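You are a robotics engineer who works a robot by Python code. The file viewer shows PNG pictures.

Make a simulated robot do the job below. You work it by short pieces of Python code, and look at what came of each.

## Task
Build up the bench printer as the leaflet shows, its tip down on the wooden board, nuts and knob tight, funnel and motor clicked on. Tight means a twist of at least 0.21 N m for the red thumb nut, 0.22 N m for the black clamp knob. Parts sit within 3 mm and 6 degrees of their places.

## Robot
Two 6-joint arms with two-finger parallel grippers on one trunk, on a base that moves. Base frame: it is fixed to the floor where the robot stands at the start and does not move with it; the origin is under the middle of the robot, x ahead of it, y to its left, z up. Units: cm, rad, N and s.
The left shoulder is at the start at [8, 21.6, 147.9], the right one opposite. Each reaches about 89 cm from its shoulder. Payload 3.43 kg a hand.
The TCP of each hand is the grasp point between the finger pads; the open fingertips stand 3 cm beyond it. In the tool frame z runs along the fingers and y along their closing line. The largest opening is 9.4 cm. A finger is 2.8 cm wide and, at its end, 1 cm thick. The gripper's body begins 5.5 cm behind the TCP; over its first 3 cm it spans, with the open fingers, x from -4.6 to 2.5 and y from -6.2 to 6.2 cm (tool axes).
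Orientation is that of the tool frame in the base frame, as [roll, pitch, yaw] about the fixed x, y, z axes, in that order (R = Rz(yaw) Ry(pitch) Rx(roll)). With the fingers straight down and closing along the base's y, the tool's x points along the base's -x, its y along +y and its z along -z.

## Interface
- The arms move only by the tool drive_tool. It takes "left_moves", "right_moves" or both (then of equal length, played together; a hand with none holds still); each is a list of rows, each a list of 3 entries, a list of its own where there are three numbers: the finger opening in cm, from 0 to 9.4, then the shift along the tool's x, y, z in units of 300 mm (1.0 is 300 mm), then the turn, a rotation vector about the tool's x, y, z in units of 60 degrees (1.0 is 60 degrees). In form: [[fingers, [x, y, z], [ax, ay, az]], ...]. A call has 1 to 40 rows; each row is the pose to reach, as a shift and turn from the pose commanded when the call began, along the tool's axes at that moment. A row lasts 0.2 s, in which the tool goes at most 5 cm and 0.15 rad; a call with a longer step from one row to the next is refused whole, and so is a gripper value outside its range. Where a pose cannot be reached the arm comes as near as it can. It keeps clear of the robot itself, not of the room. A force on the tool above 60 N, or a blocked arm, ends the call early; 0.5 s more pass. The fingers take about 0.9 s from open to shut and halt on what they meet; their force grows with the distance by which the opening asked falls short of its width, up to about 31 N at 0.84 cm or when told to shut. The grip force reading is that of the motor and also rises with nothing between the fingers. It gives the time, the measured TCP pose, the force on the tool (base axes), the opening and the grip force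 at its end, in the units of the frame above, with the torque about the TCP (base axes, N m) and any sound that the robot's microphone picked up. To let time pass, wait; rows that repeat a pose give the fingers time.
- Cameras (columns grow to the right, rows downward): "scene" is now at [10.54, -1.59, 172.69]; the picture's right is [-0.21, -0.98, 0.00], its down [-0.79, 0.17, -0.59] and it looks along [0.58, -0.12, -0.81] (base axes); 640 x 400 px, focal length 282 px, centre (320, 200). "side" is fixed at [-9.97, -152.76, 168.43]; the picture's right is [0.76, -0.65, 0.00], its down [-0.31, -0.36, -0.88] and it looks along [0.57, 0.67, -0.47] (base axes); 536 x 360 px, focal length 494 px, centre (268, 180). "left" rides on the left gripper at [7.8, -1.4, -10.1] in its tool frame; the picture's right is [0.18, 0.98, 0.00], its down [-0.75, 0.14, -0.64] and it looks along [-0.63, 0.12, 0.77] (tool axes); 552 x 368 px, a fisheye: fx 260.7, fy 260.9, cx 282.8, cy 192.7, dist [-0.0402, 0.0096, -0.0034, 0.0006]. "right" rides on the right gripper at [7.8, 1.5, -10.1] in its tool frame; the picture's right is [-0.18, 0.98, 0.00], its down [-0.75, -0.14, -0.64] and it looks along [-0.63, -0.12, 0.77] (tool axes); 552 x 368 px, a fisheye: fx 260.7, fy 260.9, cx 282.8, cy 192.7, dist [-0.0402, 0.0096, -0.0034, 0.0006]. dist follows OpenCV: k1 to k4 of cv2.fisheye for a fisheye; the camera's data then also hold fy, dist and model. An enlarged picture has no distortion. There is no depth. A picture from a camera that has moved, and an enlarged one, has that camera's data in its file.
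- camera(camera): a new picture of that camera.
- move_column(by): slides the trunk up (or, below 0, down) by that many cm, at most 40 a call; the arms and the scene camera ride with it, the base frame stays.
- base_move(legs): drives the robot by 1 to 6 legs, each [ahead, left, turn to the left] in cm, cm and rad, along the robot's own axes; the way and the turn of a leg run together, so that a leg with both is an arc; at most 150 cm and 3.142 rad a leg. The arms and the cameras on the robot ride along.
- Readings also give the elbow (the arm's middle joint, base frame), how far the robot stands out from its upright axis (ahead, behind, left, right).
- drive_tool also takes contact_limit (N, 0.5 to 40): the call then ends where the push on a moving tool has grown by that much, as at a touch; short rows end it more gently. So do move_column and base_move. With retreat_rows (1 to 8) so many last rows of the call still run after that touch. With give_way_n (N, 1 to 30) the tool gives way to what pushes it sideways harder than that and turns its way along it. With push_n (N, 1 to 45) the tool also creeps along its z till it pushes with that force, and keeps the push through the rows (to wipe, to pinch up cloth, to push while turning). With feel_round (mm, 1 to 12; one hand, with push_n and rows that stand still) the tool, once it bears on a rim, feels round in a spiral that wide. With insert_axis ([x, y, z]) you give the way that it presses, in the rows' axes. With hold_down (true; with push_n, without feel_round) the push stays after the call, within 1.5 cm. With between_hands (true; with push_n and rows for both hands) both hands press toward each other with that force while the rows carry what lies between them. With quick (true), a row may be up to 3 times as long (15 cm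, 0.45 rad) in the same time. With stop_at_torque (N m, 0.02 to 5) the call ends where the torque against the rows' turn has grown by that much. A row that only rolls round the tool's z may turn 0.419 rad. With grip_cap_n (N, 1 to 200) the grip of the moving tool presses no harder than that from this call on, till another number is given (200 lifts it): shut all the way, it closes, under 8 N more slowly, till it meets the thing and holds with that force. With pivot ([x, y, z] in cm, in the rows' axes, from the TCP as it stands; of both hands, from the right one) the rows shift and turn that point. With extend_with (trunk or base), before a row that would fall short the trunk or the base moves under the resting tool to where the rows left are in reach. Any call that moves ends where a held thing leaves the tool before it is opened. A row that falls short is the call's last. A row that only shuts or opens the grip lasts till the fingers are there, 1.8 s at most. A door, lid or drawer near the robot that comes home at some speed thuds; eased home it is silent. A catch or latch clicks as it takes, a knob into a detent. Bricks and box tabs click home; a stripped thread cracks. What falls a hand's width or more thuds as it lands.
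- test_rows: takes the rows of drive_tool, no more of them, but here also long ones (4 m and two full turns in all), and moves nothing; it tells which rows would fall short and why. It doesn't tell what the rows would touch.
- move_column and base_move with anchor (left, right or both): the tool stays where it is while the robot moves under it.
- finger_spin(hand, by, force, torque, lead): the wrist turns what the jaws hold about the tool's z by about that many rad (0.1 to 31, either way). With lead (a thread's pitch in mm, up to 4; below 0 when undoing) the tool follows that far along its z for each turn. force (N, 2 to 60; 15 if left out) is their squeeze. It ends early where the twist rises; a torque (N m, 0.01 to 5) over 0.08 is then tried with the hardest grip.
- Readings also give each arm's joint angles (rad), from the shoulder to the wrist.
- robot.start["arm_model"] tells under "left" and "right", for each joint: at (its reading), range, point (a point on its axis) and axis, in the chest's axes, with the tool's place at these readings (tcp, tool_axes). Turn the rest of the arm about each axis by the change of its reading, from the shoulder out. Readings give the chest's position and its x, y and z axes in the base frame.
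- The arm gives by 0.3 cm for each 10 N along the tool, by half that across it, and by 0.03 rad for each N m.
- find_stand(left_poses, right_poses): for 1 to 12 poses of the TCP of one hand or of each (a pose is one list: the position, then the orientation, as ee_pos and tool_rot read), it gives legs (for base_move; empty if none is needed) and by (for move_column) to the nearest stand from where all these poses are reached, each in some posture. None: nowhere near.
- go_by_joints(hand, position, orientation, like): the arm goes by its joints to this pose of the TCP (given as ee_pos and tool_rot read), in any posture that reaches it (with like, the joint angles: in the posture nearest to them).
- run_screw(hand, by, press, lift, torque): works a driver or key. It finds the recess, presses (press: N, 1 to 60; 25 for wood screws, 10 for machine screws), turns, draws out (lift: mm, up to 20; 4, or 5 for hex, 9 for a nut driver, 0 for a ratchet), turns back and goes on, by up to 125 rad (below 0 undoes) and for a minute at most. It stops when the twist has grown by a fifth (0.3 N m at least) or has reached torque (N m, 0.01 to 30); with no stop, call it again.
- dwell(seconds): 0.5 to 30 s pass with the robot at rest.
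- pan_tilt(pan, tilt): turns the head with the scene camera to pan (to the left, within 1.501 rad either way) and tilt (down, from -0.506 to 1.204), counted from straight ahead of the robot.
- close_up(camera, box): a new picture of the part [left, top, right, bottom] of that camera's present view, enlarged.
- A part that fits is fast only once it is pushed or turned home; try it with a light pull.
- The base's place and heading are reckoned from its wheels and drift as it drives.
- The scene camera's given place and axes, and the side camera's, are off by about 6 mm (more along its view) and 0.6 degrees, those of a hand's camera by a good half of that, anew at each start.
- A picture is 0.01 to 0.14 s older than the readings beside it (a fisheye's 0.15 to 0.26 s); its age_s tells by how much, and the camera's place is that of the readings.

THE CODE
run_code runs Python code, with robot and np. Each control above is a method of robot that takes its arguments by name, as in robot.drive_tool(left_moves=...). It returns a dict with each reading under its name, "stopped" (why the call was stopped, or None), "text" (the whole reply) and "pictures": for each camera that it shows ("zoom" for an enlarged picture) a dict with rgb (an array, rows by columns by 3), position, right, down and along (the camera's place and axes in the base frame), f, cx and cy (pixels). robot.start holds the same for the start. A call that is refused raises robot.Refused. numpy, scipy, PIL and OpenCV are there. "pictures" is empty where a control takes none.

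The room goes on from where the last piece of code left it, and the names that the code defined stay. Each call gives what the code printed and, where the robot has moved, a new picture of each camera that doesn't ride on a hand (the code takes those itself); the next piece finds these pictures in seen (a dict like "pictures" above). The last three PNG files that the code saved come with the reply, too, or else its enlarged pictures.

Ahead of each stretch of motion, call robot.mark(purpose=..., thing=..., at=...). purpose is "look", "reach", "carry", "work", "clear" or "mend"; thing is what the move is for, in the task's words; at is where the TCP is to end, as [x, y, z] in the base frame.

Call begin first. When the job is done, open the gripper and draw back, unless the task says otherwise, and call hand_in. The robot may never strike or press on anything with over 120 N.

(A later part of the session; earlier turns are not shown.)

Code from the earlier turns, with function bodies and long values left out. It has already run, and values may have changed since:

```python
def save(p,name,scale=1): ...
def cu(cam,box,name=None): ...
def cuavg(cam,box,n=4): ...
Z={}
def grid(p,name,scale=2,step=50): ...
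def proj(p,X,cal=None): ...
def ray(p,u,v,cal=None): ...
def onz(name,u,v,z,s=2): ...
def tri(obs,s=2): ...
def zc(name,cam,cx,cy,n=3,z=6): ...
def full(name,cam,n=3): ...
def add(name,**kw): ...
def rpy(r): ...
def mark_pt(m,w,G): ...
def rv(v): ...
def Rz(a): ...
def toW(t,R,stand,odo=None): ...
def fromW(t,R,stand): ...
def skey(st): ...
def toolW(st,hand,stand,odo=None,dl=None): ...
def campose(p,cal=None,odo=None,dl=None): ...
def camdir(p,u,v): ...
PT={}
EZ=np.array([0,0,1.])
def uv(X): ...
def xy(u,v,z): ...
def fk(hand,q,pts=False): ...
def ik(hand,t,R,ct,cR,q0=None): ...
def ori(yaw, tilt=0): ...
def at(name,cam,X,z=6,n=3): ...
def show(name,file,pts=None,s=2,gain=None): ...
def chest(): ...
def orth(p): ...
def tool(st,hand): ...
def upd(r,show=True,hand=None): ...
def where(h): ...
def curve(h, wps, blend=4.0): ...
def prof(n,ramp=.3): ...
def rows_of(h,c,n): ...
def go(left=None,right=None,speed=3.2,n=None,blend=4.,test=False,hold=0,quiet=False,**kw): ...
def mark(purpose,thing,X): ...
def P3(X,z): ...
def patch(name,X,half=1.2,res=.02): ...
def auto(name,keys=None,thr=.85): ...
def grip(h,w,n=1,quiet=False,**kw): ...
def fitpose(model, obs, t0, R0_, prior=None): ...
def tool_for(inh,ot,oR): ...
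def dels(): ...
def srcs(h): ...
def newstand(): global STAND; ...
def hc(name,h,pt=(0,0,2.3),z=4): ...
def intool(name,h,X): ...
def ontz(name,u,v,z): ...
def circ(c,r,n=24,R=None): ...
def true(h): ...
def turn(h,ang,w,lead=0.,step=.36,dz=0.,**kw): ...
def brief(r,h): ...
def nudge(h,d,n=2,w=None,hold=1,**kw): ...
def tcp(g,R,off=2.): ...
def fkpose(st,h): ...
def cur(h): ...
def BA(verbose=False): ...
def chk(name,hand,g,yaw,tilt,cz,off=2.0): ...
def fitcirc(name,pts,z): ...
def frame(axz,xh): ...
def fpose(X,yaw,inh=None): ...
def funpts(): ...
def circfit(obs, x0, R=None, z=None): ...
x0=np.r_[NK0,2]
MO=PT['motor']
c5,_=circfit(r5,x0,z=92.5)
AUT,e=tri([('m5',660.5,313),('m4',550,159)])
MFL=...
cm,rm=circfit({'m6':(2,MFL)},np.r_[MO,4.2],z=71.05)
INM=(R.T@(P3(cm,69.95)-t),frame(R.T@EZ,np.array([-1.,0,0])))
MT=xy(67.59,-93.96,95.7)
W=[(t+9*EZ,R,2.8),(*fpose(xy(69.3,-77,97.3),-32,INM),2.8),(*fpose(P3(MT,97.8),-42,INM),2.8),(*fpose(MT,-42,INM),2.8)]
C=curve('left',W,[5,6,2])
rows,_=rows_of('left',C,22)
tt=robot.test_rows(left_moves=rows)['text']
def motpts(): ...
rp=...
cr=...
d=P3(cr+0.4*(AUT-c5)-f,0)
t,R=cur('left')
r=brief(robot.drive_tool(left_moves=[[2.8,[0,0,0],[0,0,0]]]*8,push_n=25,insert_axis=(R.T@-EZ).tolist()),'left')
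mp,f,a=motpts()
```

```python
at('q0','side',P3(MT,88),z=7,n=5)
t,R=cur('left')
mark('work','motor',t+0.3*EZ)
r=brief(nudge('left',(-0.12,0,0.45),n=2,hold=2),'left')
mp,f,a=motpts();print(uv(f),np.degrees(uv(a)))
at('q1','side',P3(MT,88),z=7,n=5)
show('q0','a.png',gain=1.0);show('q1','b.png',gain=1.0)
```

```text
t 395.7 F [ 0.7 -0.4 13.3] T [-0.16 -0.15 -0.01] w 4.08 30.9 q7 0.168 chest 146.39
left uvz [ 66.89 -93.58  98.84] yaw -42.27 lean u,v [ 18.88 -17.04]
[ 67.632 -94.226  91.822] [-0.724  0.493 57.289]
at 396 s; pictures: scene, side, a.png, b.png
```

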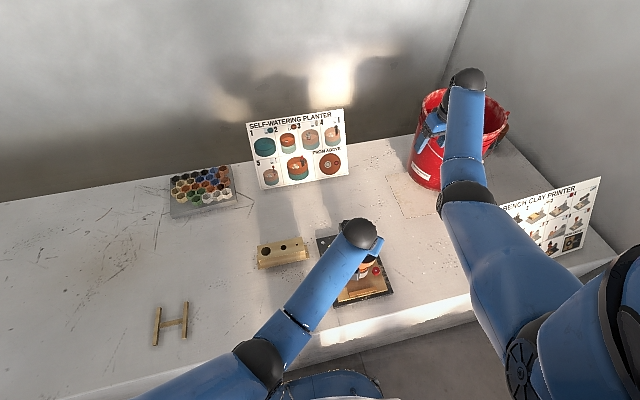

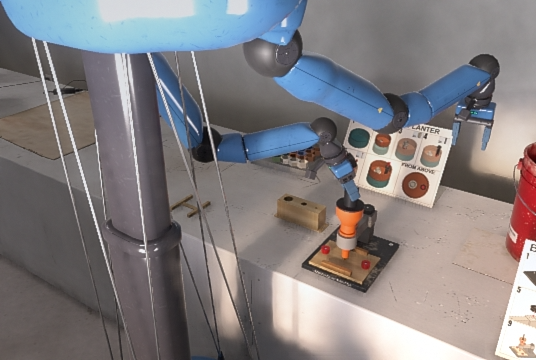

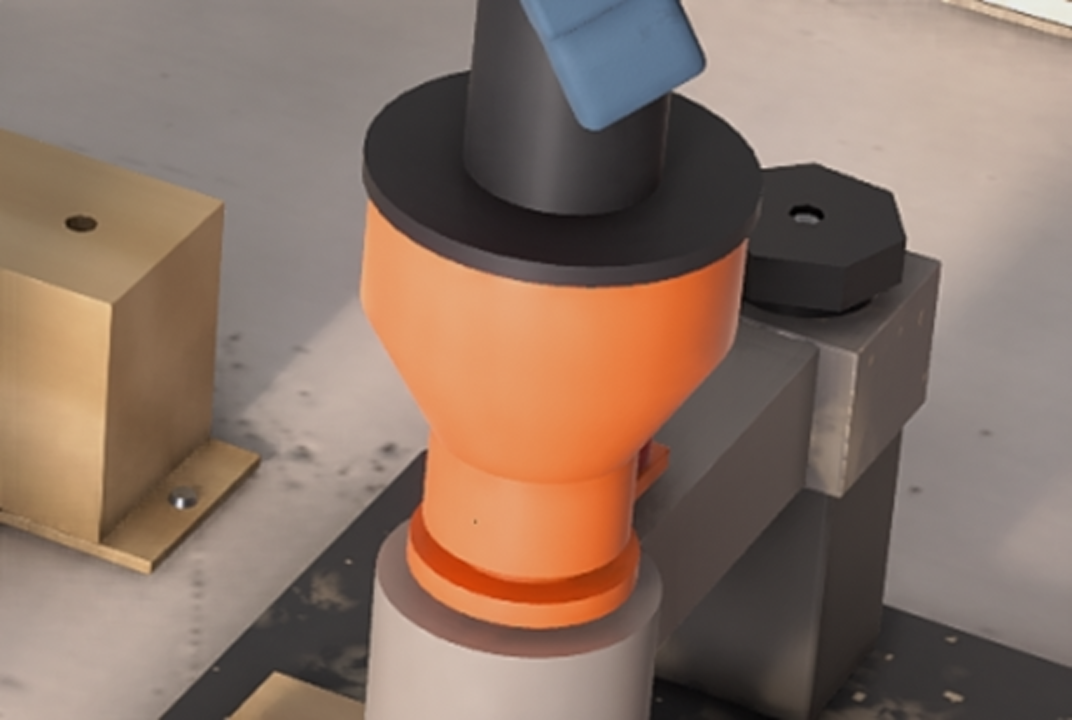

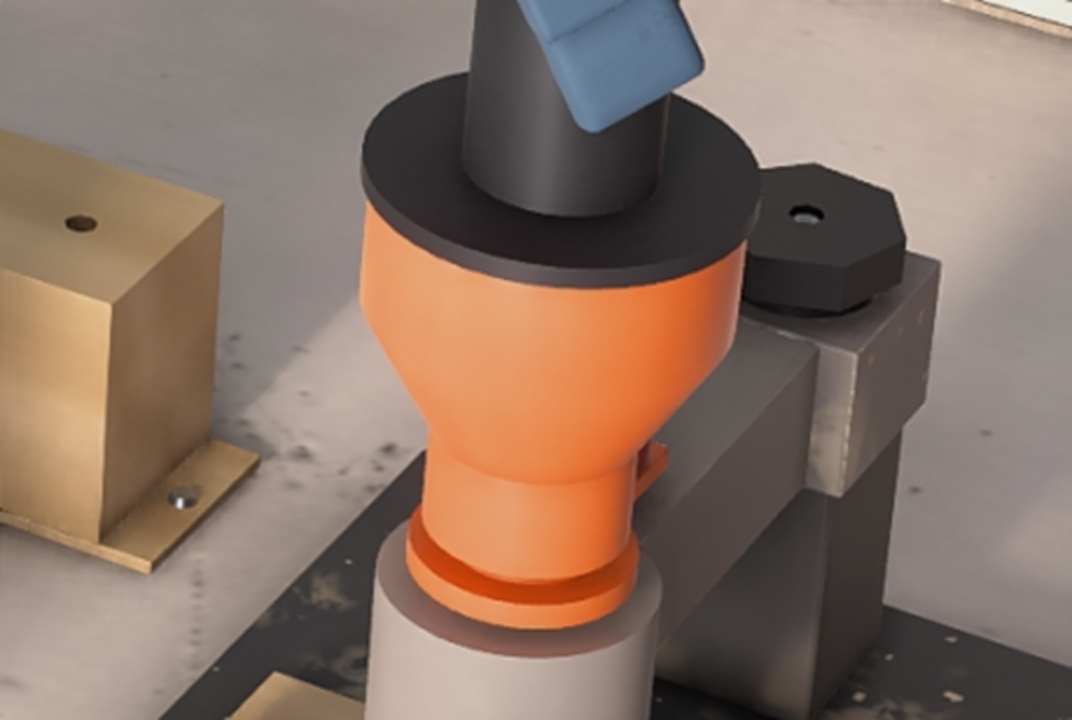

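```python
r=brief(nudge('left',(0,0,0.9),n=3,hold=2),'left')
print(r.get('left_mean force'))
mp,f,a=motpts();print(uv(f),np.degrees(uv(a)))
at('q2','side',P3(MT,88),z=7,n=5)
show('q2','a.png',gain=1.0)
at('q3','side',P3(MT,75),z=7,n=5)
show('q3','b.png',np.array([P3(PT['A_ring'],72.42)]),gain=1.0)
```

```text
note: camera and TCP readings differ [-0.259  0.069  0.057]
t 396.8 F [-0.2 -1.5 -2.1] T [-0.25 -0.11 -0.01] w 4.08 30.9 q7 0.164 chest 146.57
left uvz [ 66.91 -93.38  98.82] yaw -42.23 lean u,v [ 18.23 -16.62]
[0.75, -0.81, -0.84]
[ 67.57  -93.967  91.784] [-0.027  0.059 57.296]
at 397 s; pictures: scene, side, a.png, b.png
```

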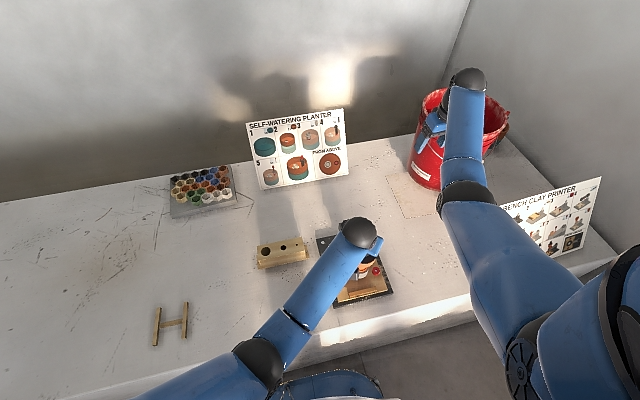

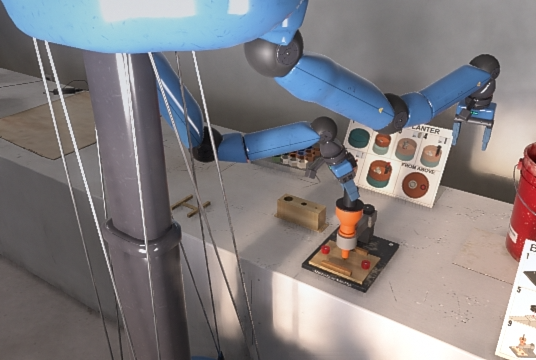

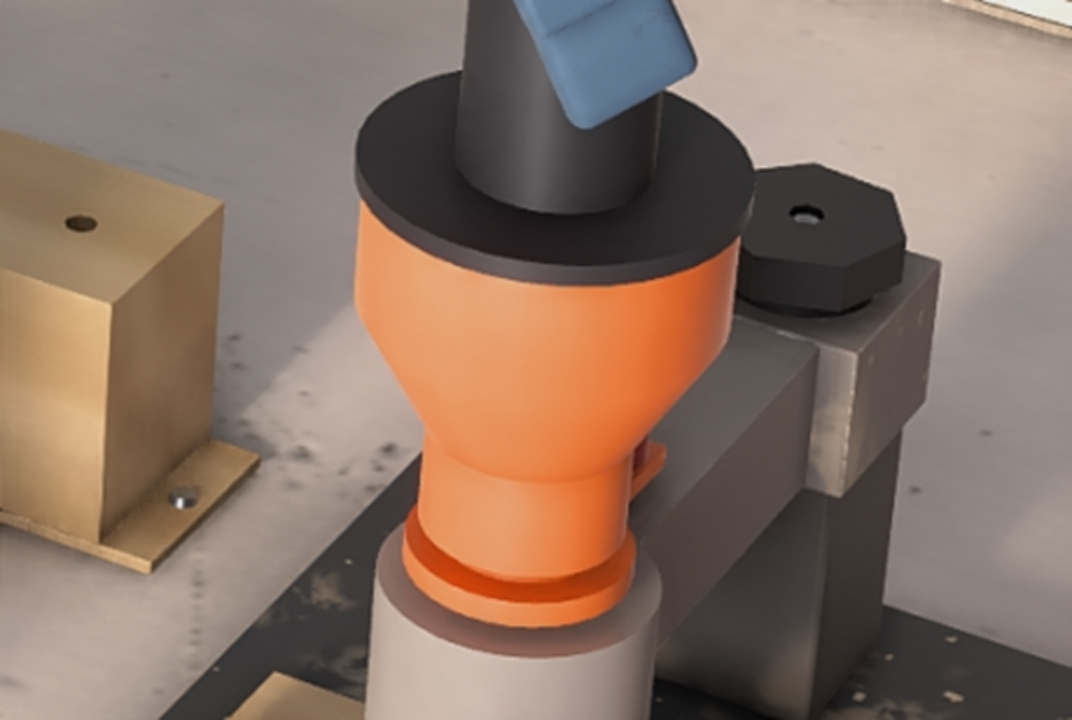

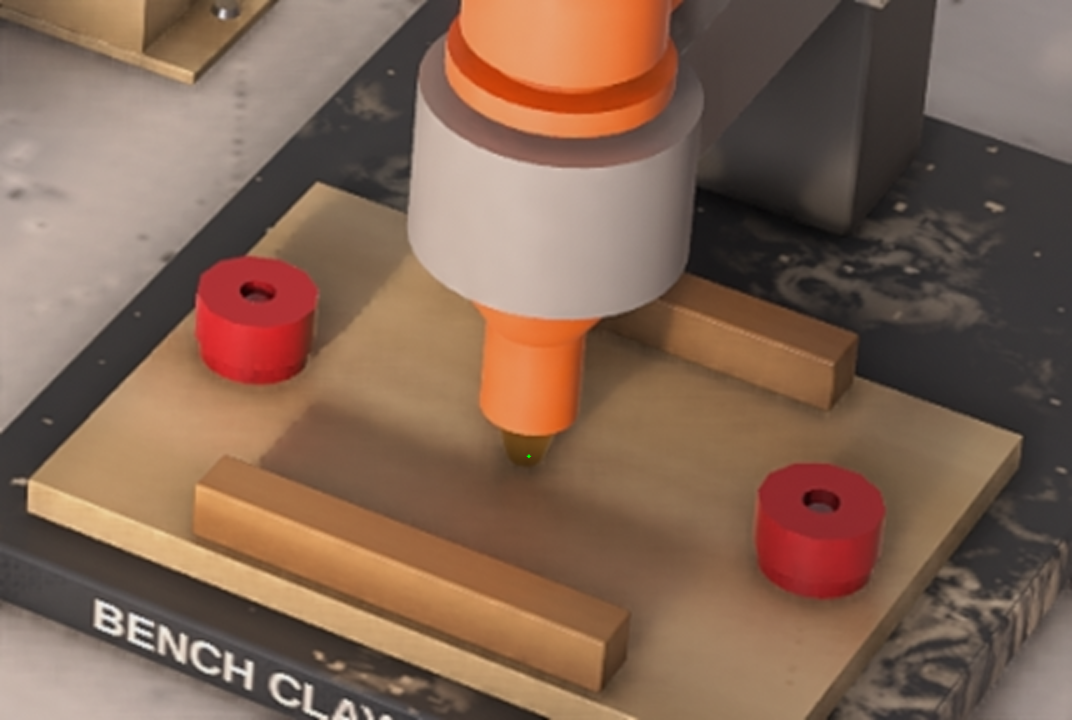

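```python
r=brief(nudge('left',(0,0,0.4),n=2,hold=2),'left')
print(r.get('left_mean force'))
mp,f,a=motpts();print(uv(f),np.degrees(uv(a)))
at('q4','side',P3(MT,88),z=7,n=5)
show('q4','a.png',gain=1.0)
at('q5','side',P3(MT,75),z=7,n=5)
show('q5','b.png',np.array([P3(PT['A_ring'],72.42)]),gain=1.0)
```

```text
t 397.7 F [ 0.5 -0.1 -5.7] T [ 0.02 -0.01  0.02] w 4.08 31.0 q7 0.164 chest 146.58
left uvz [ 66.96 -93.47  99.07] yaw -42.28 lean u,v [ 18.01 -16.32]
[0.31, -0.26, -5.48]
[ 67.586 -94.016  92.033] [ 0.188 -0.273 57.295]
at 398 s; pictures: scene, side, a.png, b.png
```

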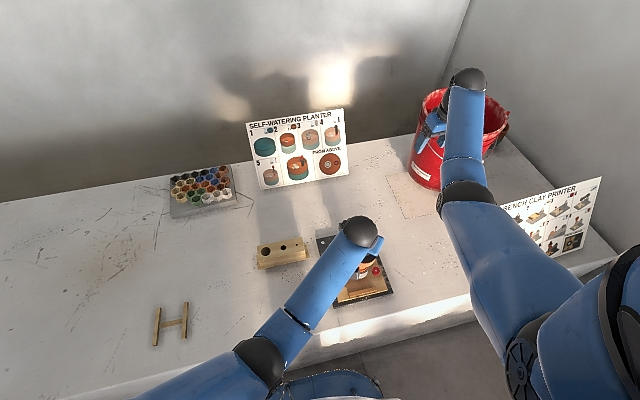

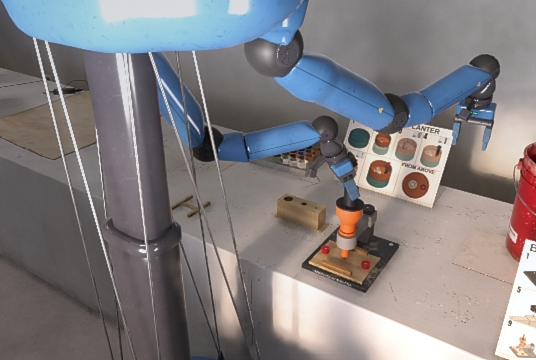

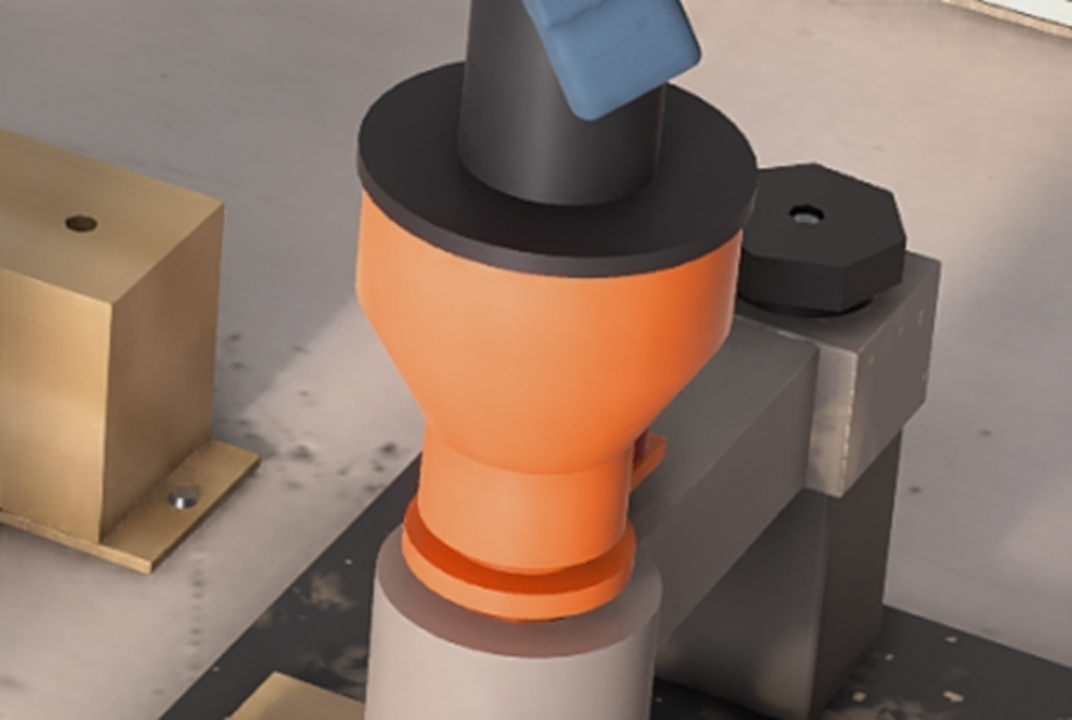

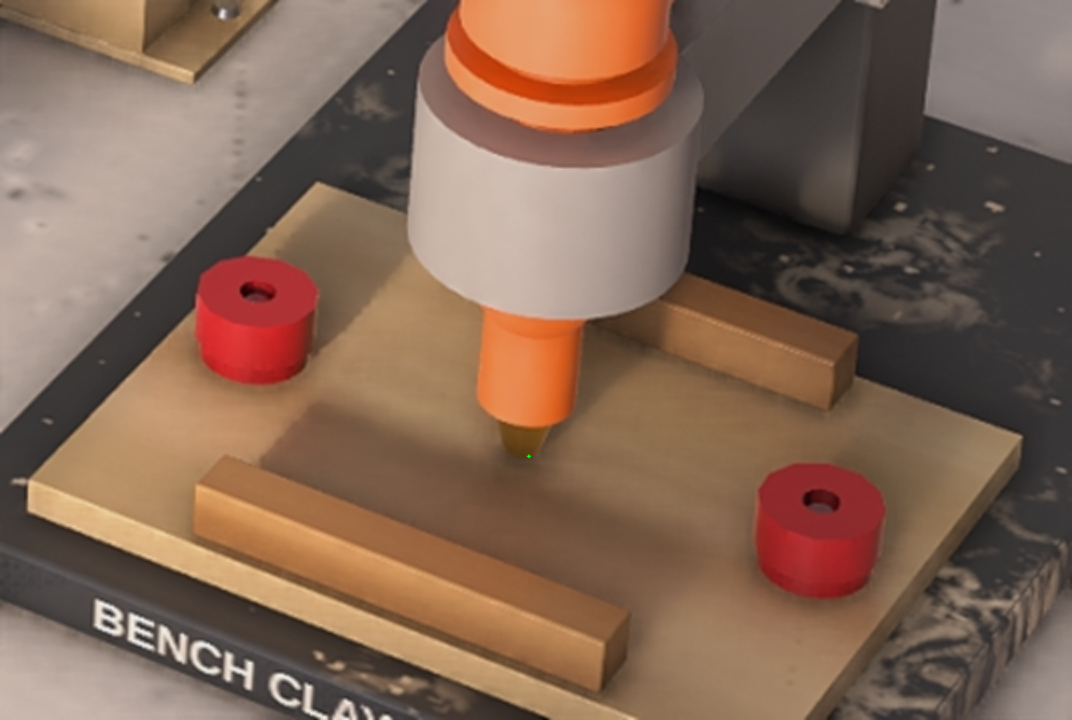

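```python
AR=PT['A_ring']
for n,z,px in (('q4',93.1,557.5),('q4',83.7,518.5),('q4',82.5,519),('q5',82.5,561),('q5',74.3,526),('q5',72.7,521),('q2',92.9,555.5),('q3',74.1,529.5),('q3',72.45,525)):
    print(n,z,((px-proj(Z[n],P3(AR,z))[0]*2)/46).round(3))
at('q6','left',P3(MT,88),z=3.2,n=5)
show('q6','a.png',np.vstack([circ(P3(AR,93.15),4.2,24),circ(P3(AR,83.7),2.5,24),circ(P3(AR,82.5),3.1,24),[PT['N_R'],PT['boltL']]]),gain=.8)
at('q7','scene',P3(MT,85),z=6,n=5)
show('q7','b.png',np.vstack([circ(P3(AR,93.15),4.2,24),circ(P3(AR,83.7),2.5,24),circ(P3(AR,82.5),3.1,24),[PT['N_R'],PT['boltL']]]),gain=.8)
full('q8','right');show('q8','c.png',np.array([P3(AR,93.15),P3(AR,72.42)]))
```

```text
q4 93.1 0.048
q4 83.7 -0.092
q4 82.5 0.006
q5 82.5 -0.011
q5 74.3 -0.192
q5 72.7 -0.191
q2 92.9 0.02
q3 74.1 -0.103
q3 72.45 -0.087
at 398 s; pictures: a.png, b.png, c.png
```

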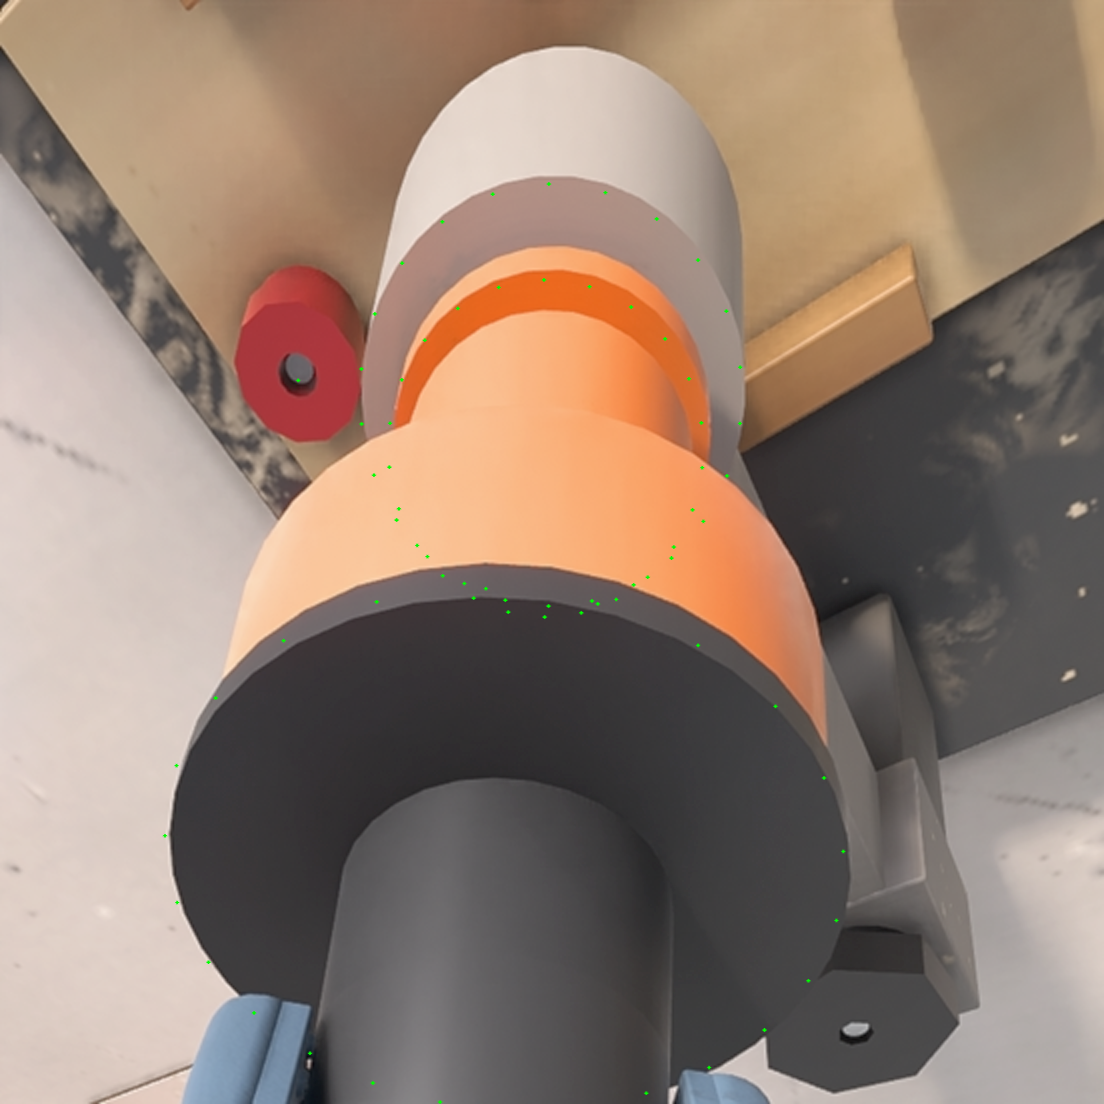

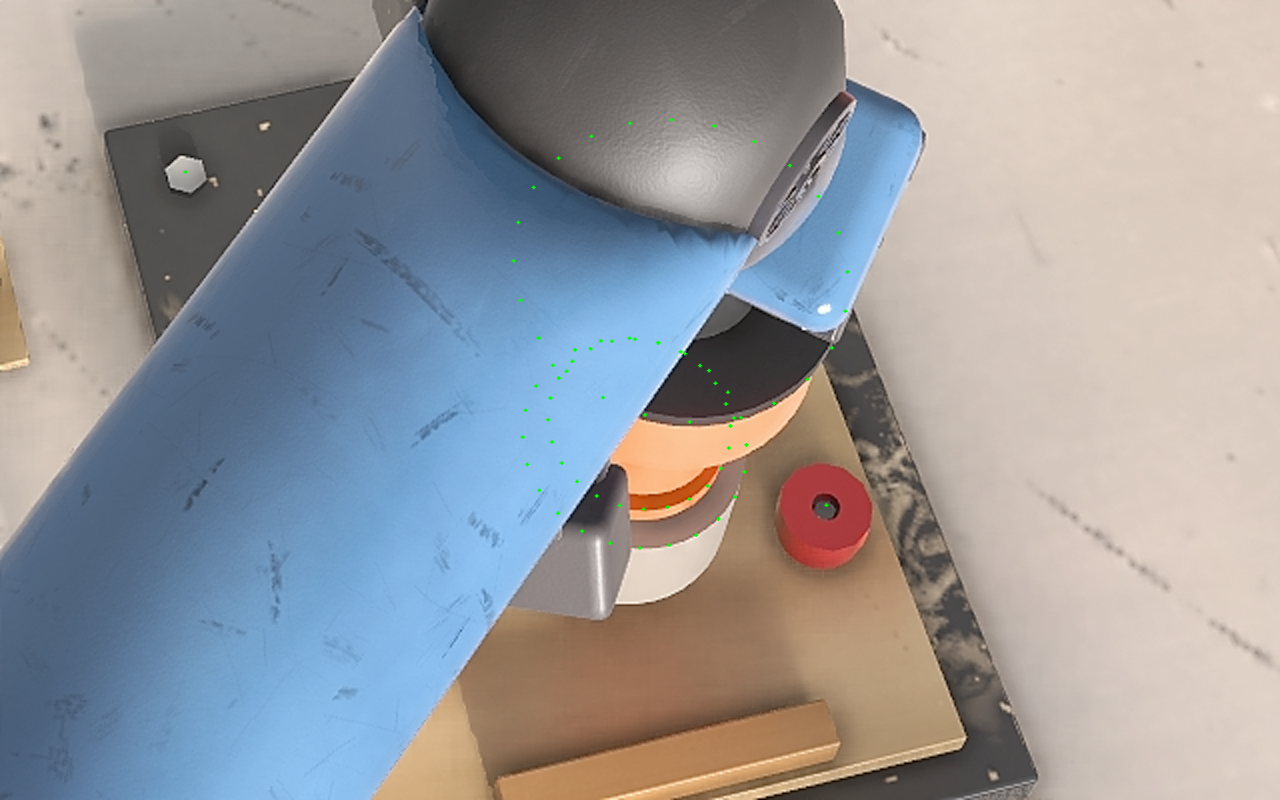

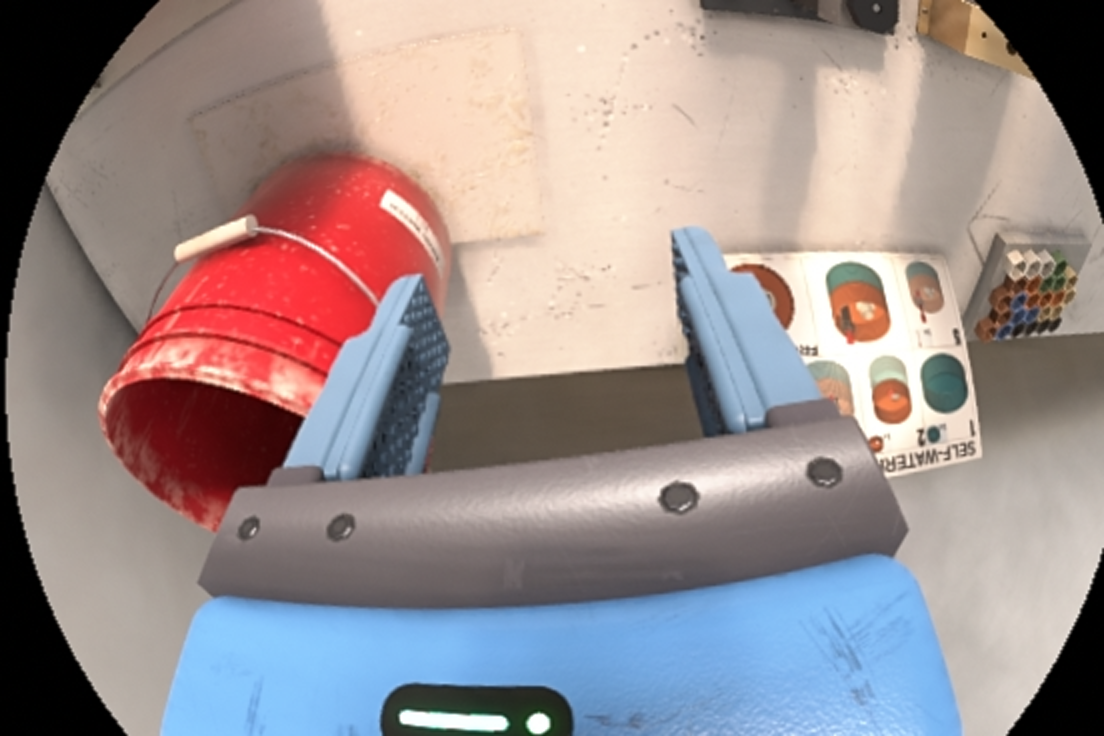

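```python
t,R=cur('left')
lean=xy(0.010,-0.007,1);w=np.cross(lean/np.linalg.norm(lean),EZ);Q=rv(w);pv=P3(AR,82.5)
d=pv+Q@(t-pv)-t+xy(0,-0.06,0);print(uv(d))
a_=(R.T@w/np.radians(60)).tolist()
mark('carry','motor',t+d-0.25*EZ)
rows=[[2.8,(R.T@(d-z*EZ)/30).tolist(),a_] for z in (0.02,0.2,0.45,0.45,0.45)]
r=brief(robot.drive_tool(left_moves=rows),'left');print(r.get('left_mean force'))
mp,f,a=motpts();print(uv(f),np.degrees(uv(a)))
ref=np.vstack([circ(P3(AR,92.93),4.2,24),circ(P3(AR,83.5),2.5,24),[P3(AR,72.42)]])
at('q9','side',P3(MT,83),z=4.5,n=5);show('q9','a.png',ref,s=3)
```

```text
[-0.166  0.056 -0.011]
t 398.8 F [ 0.2  1.  -0.9] T [0.09 0.04 0.  ] w 4.08 31.5 q7 0.169 chest 146.59
left uvz [ 66.69 -93.57  98.9 ] yaw -42.24 lean u,v [ 18.69 -16.83]
[-0.01, 0.12, -2.29]
[ 67.409 -94.184  91.874] [-0.516  0.274 57.293]
at 399 s; pictures: scene, side, a.png
```

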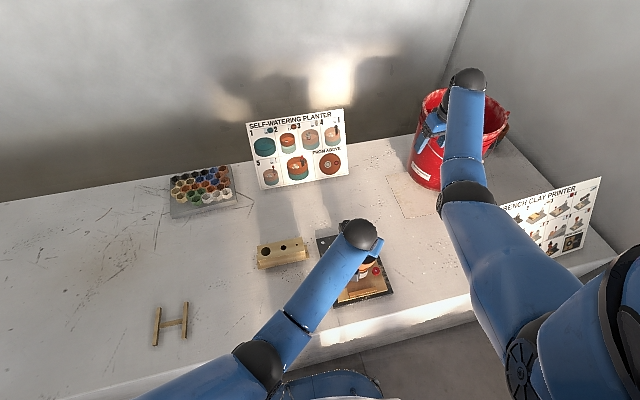

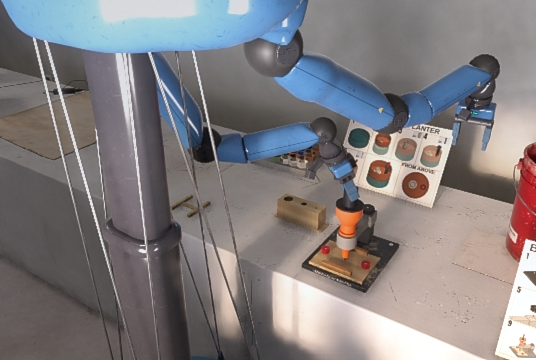

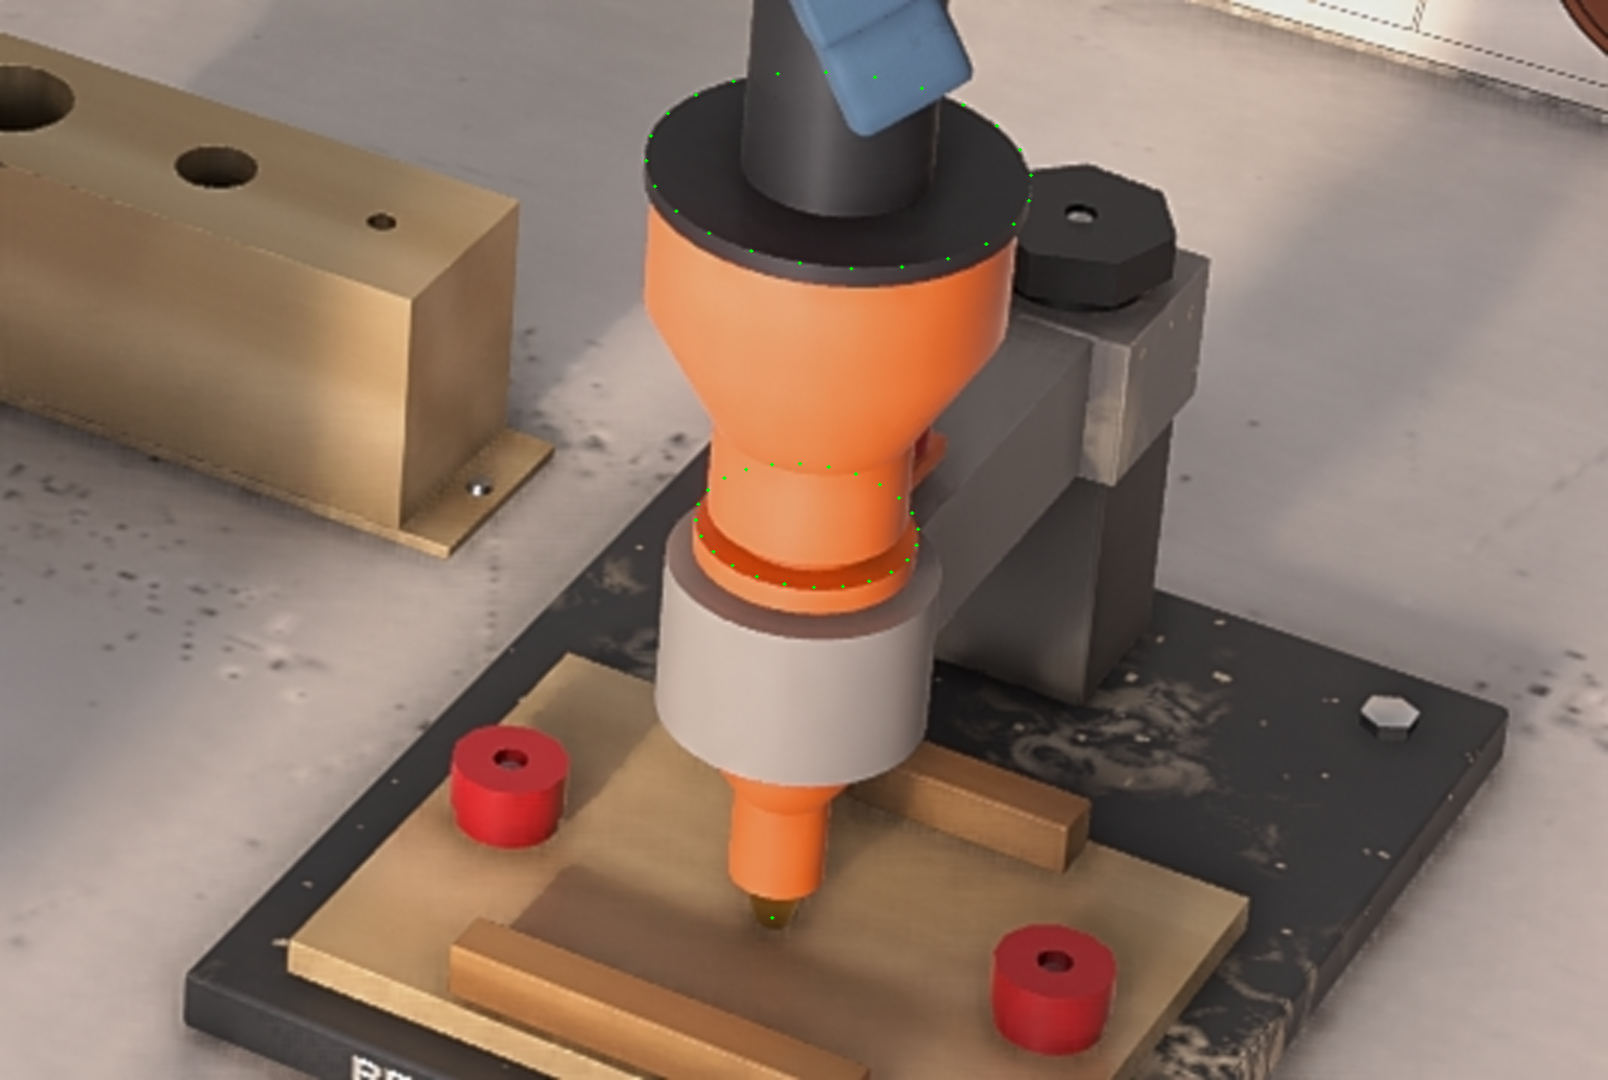

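```python
t,R=cur('left');te=xy(64,-72,107)
mark('clear','motor',te)
r=brief(grip('left',6.5,quiet=True),'left')
t,R=cur('left')
r=brief(go(left=[(t+7*EZ+xy(-1,1,0),R,8),(te,ori(-36,25),9)],blend=3,speed=3.2,hold=1,quiet=True),'left')
newstand()
at('z1','side',P3(MT,85),z=4,n=5);show('z1','a.png',ref,s=3)
at('z2','scene',P3(MT,88),z=5,n=5);show('z2','b.png',np.vstack([ref,[P3(AR,98.72),PT['N_L'],PT['N_R'],PT['boltL']]]),gain=.8)
at('z3','left',xy(71,-94,85),z=2.2,n=5);Z['z3r']=dict(Z['z3']);Z['z3r']['rgb']=np.ascontiguousarray(Z['z3']['rgb'][::-1,::-1]);show('z3r','c.png')
```

```text
t 399.6 F [-0.5 -0.3 -0.6] T [-0.01 -0.01  0.03] w 6.47 0.1 q7 0.169 chest 146.58
left uvz [ 66.73 -93.58  98.86] yaw -42.24 lean u,v [ 18.68 -16.83]
t 402.3 F [-0.3 -0.3 -1.2] T [ 0.02 -0.01  0.01] w 9.07 0.0 q7 -0.044 chest 146.58
left uvz [ 64.  -71.7 107. ] yaw -36.1 lean u,v [ 20.22 -14.31]
at 402 s; pictures: scene, side, a.png, b.png, c.png
```

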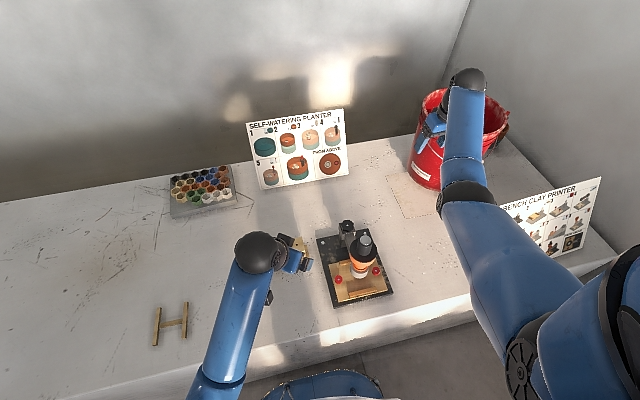

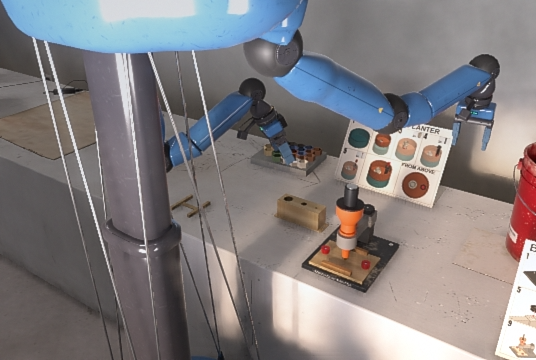

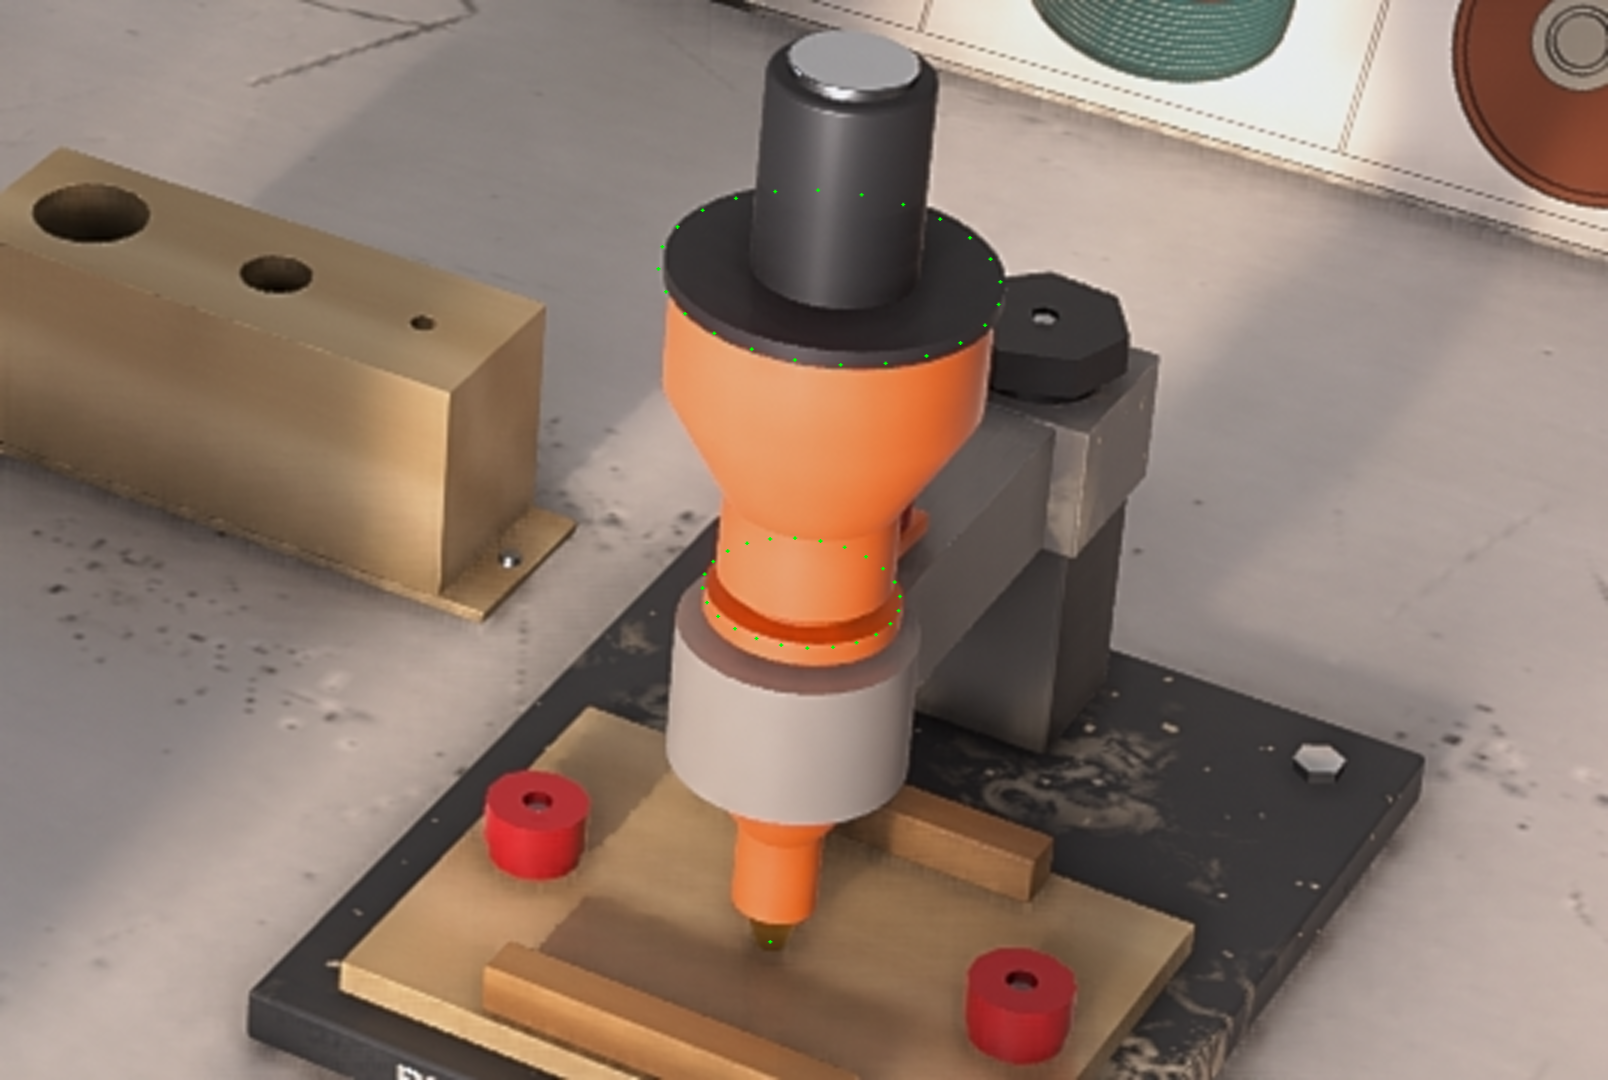

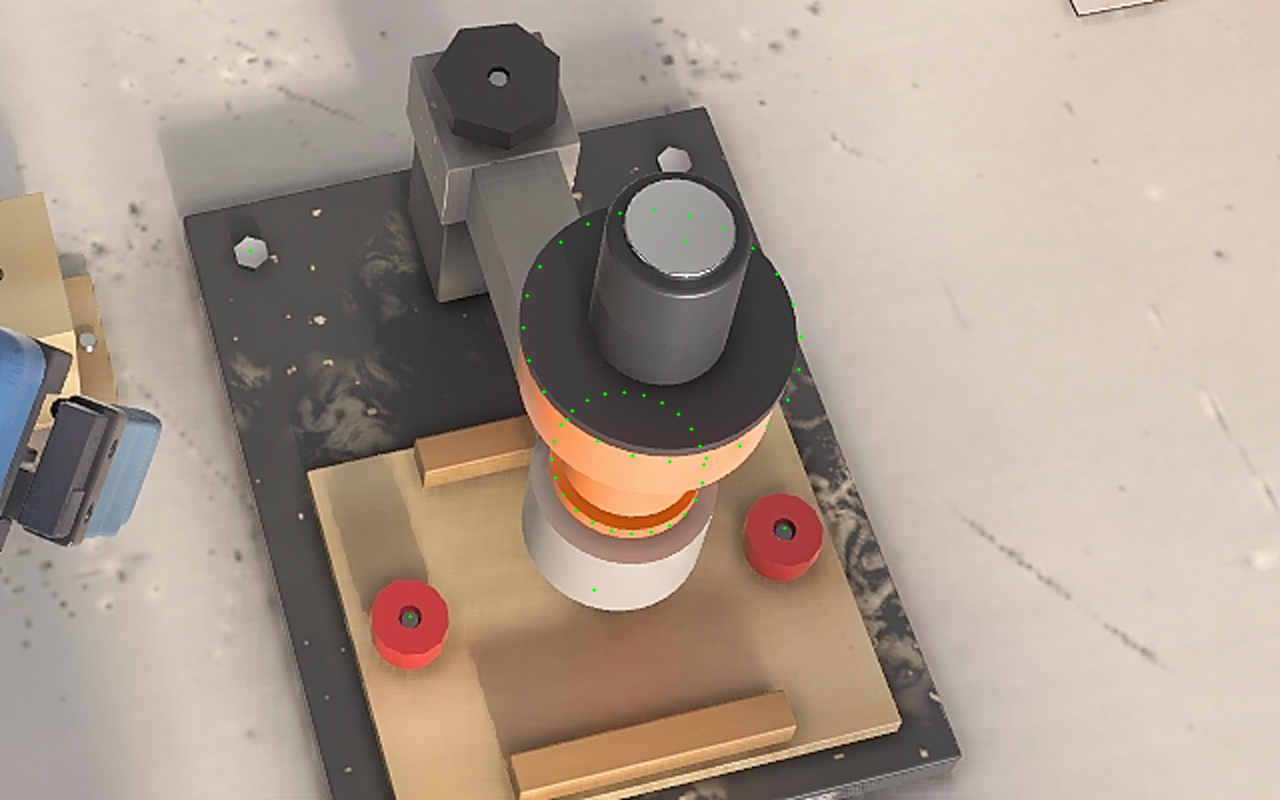

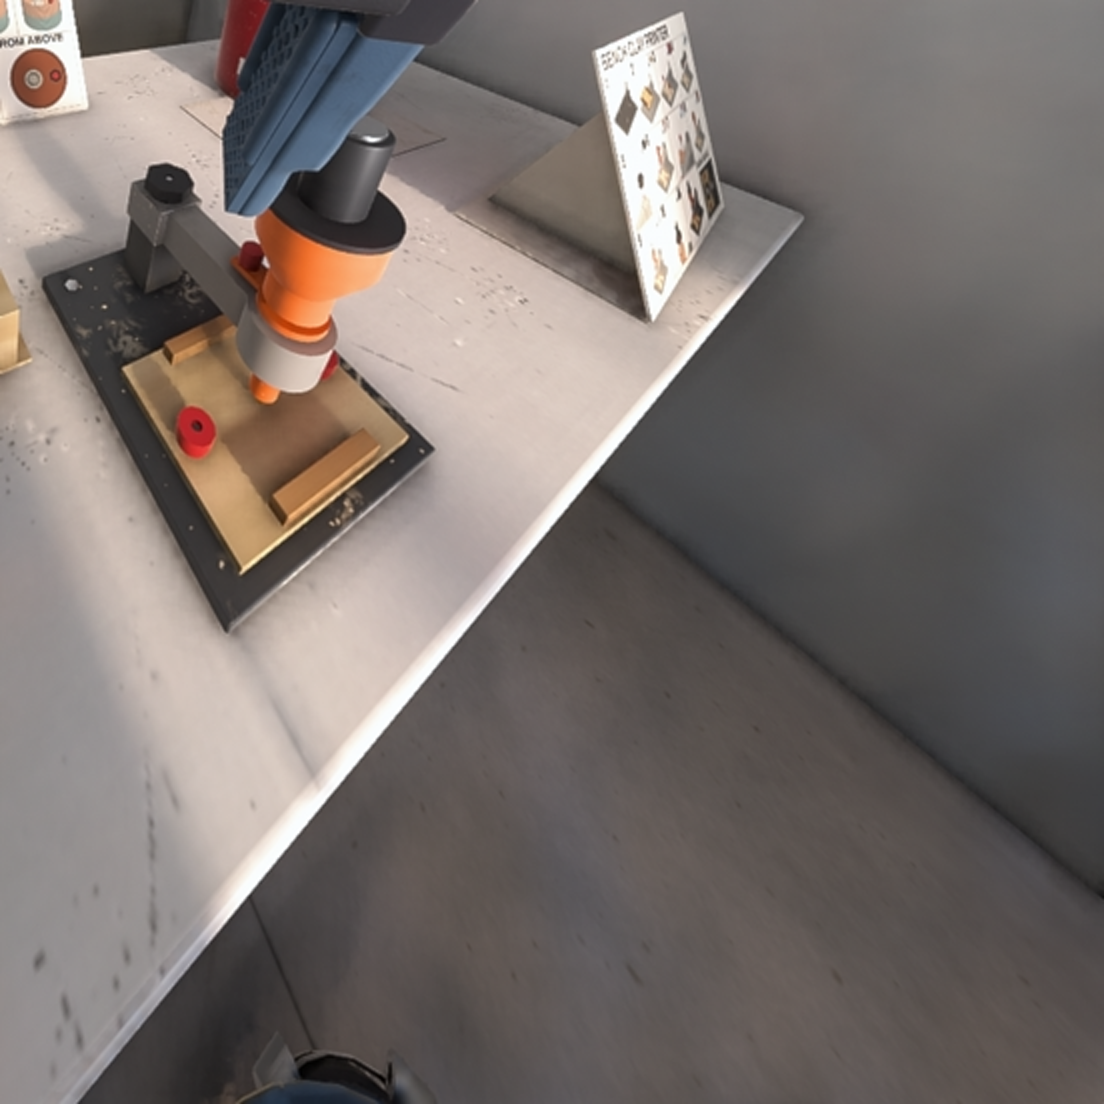

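```python
add('z2',boltL=(251,252),N_L=(409.5,617),N_R=(785,529.5),B_BL=(307,471),B_FR=(902,722));auto('z2');BA()
X,e=tri([('z2',680,227),('z1',854*2/3,60*2/3)]);print('cap',uv(X),e)
mf={'z2':(2,[(520,322),(533,268),(565,230),(600,210),(528,365),(555,407),(600,437),(660,450),(720,437),(765,405),(790,365),(797,322),(782,277),(757,248)]),
    'z1':(3,[(664,258),(680,220),(730,194),(680,300),(730,330),(790,348),(850,353),(920,345),(975,322),(1003,282),(985,243),(940,212)])}
circfit(mf,np.r_[P3(AR,93),4.2]);circfit({'z2':mf['z2']},x0,z=92.95)
print('ring',uv(PT['A_ring']),'nuts mid',uv((PT['N_L']+PT['N_R'])/2))
at('z4','left',xy(70,-94,84),z=6,n=5);Z['z4r']=dict(Z['z4']);Z['z4r']['rgb']=np.ascontiguousarray(Z['z4']['rgb'][::-1,::-1]);show('z4r','a.png')
at('z5','scene',P3(AR,82),z=12,n=7);show('z5','b.png')
at('z6','side',P3(AR,79),z=9,n=7);show('z6','c.png',np.array([P3(AR,72.42)]))
```

```text
z2 7 marks, mean shift u,v [-0.029  0.005]
rms 0.5082396534517963 bad [('l2_rack', 'pin', np.float64(3.3)), ('s2_rg', 't++', np.float64(3.6))]
odo 22 [-0.592  0.552] -0.0069 [0.114 0.111 0.002]
cap [ 67.939 -94.001  98.803] 0.0022484931050626746
centre [ 67.798 -93.95   93.014] R 4.153 rms 0.07
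centre [ 67.852 -93.989  92.95 ] R 4.17 rms 0.075
ring [ 67.487 -94.043  82.49 ] nuts mid [ 67.465 -94.035  74.161]
at 402 s; pictures: a.png, b.png, c.png
```

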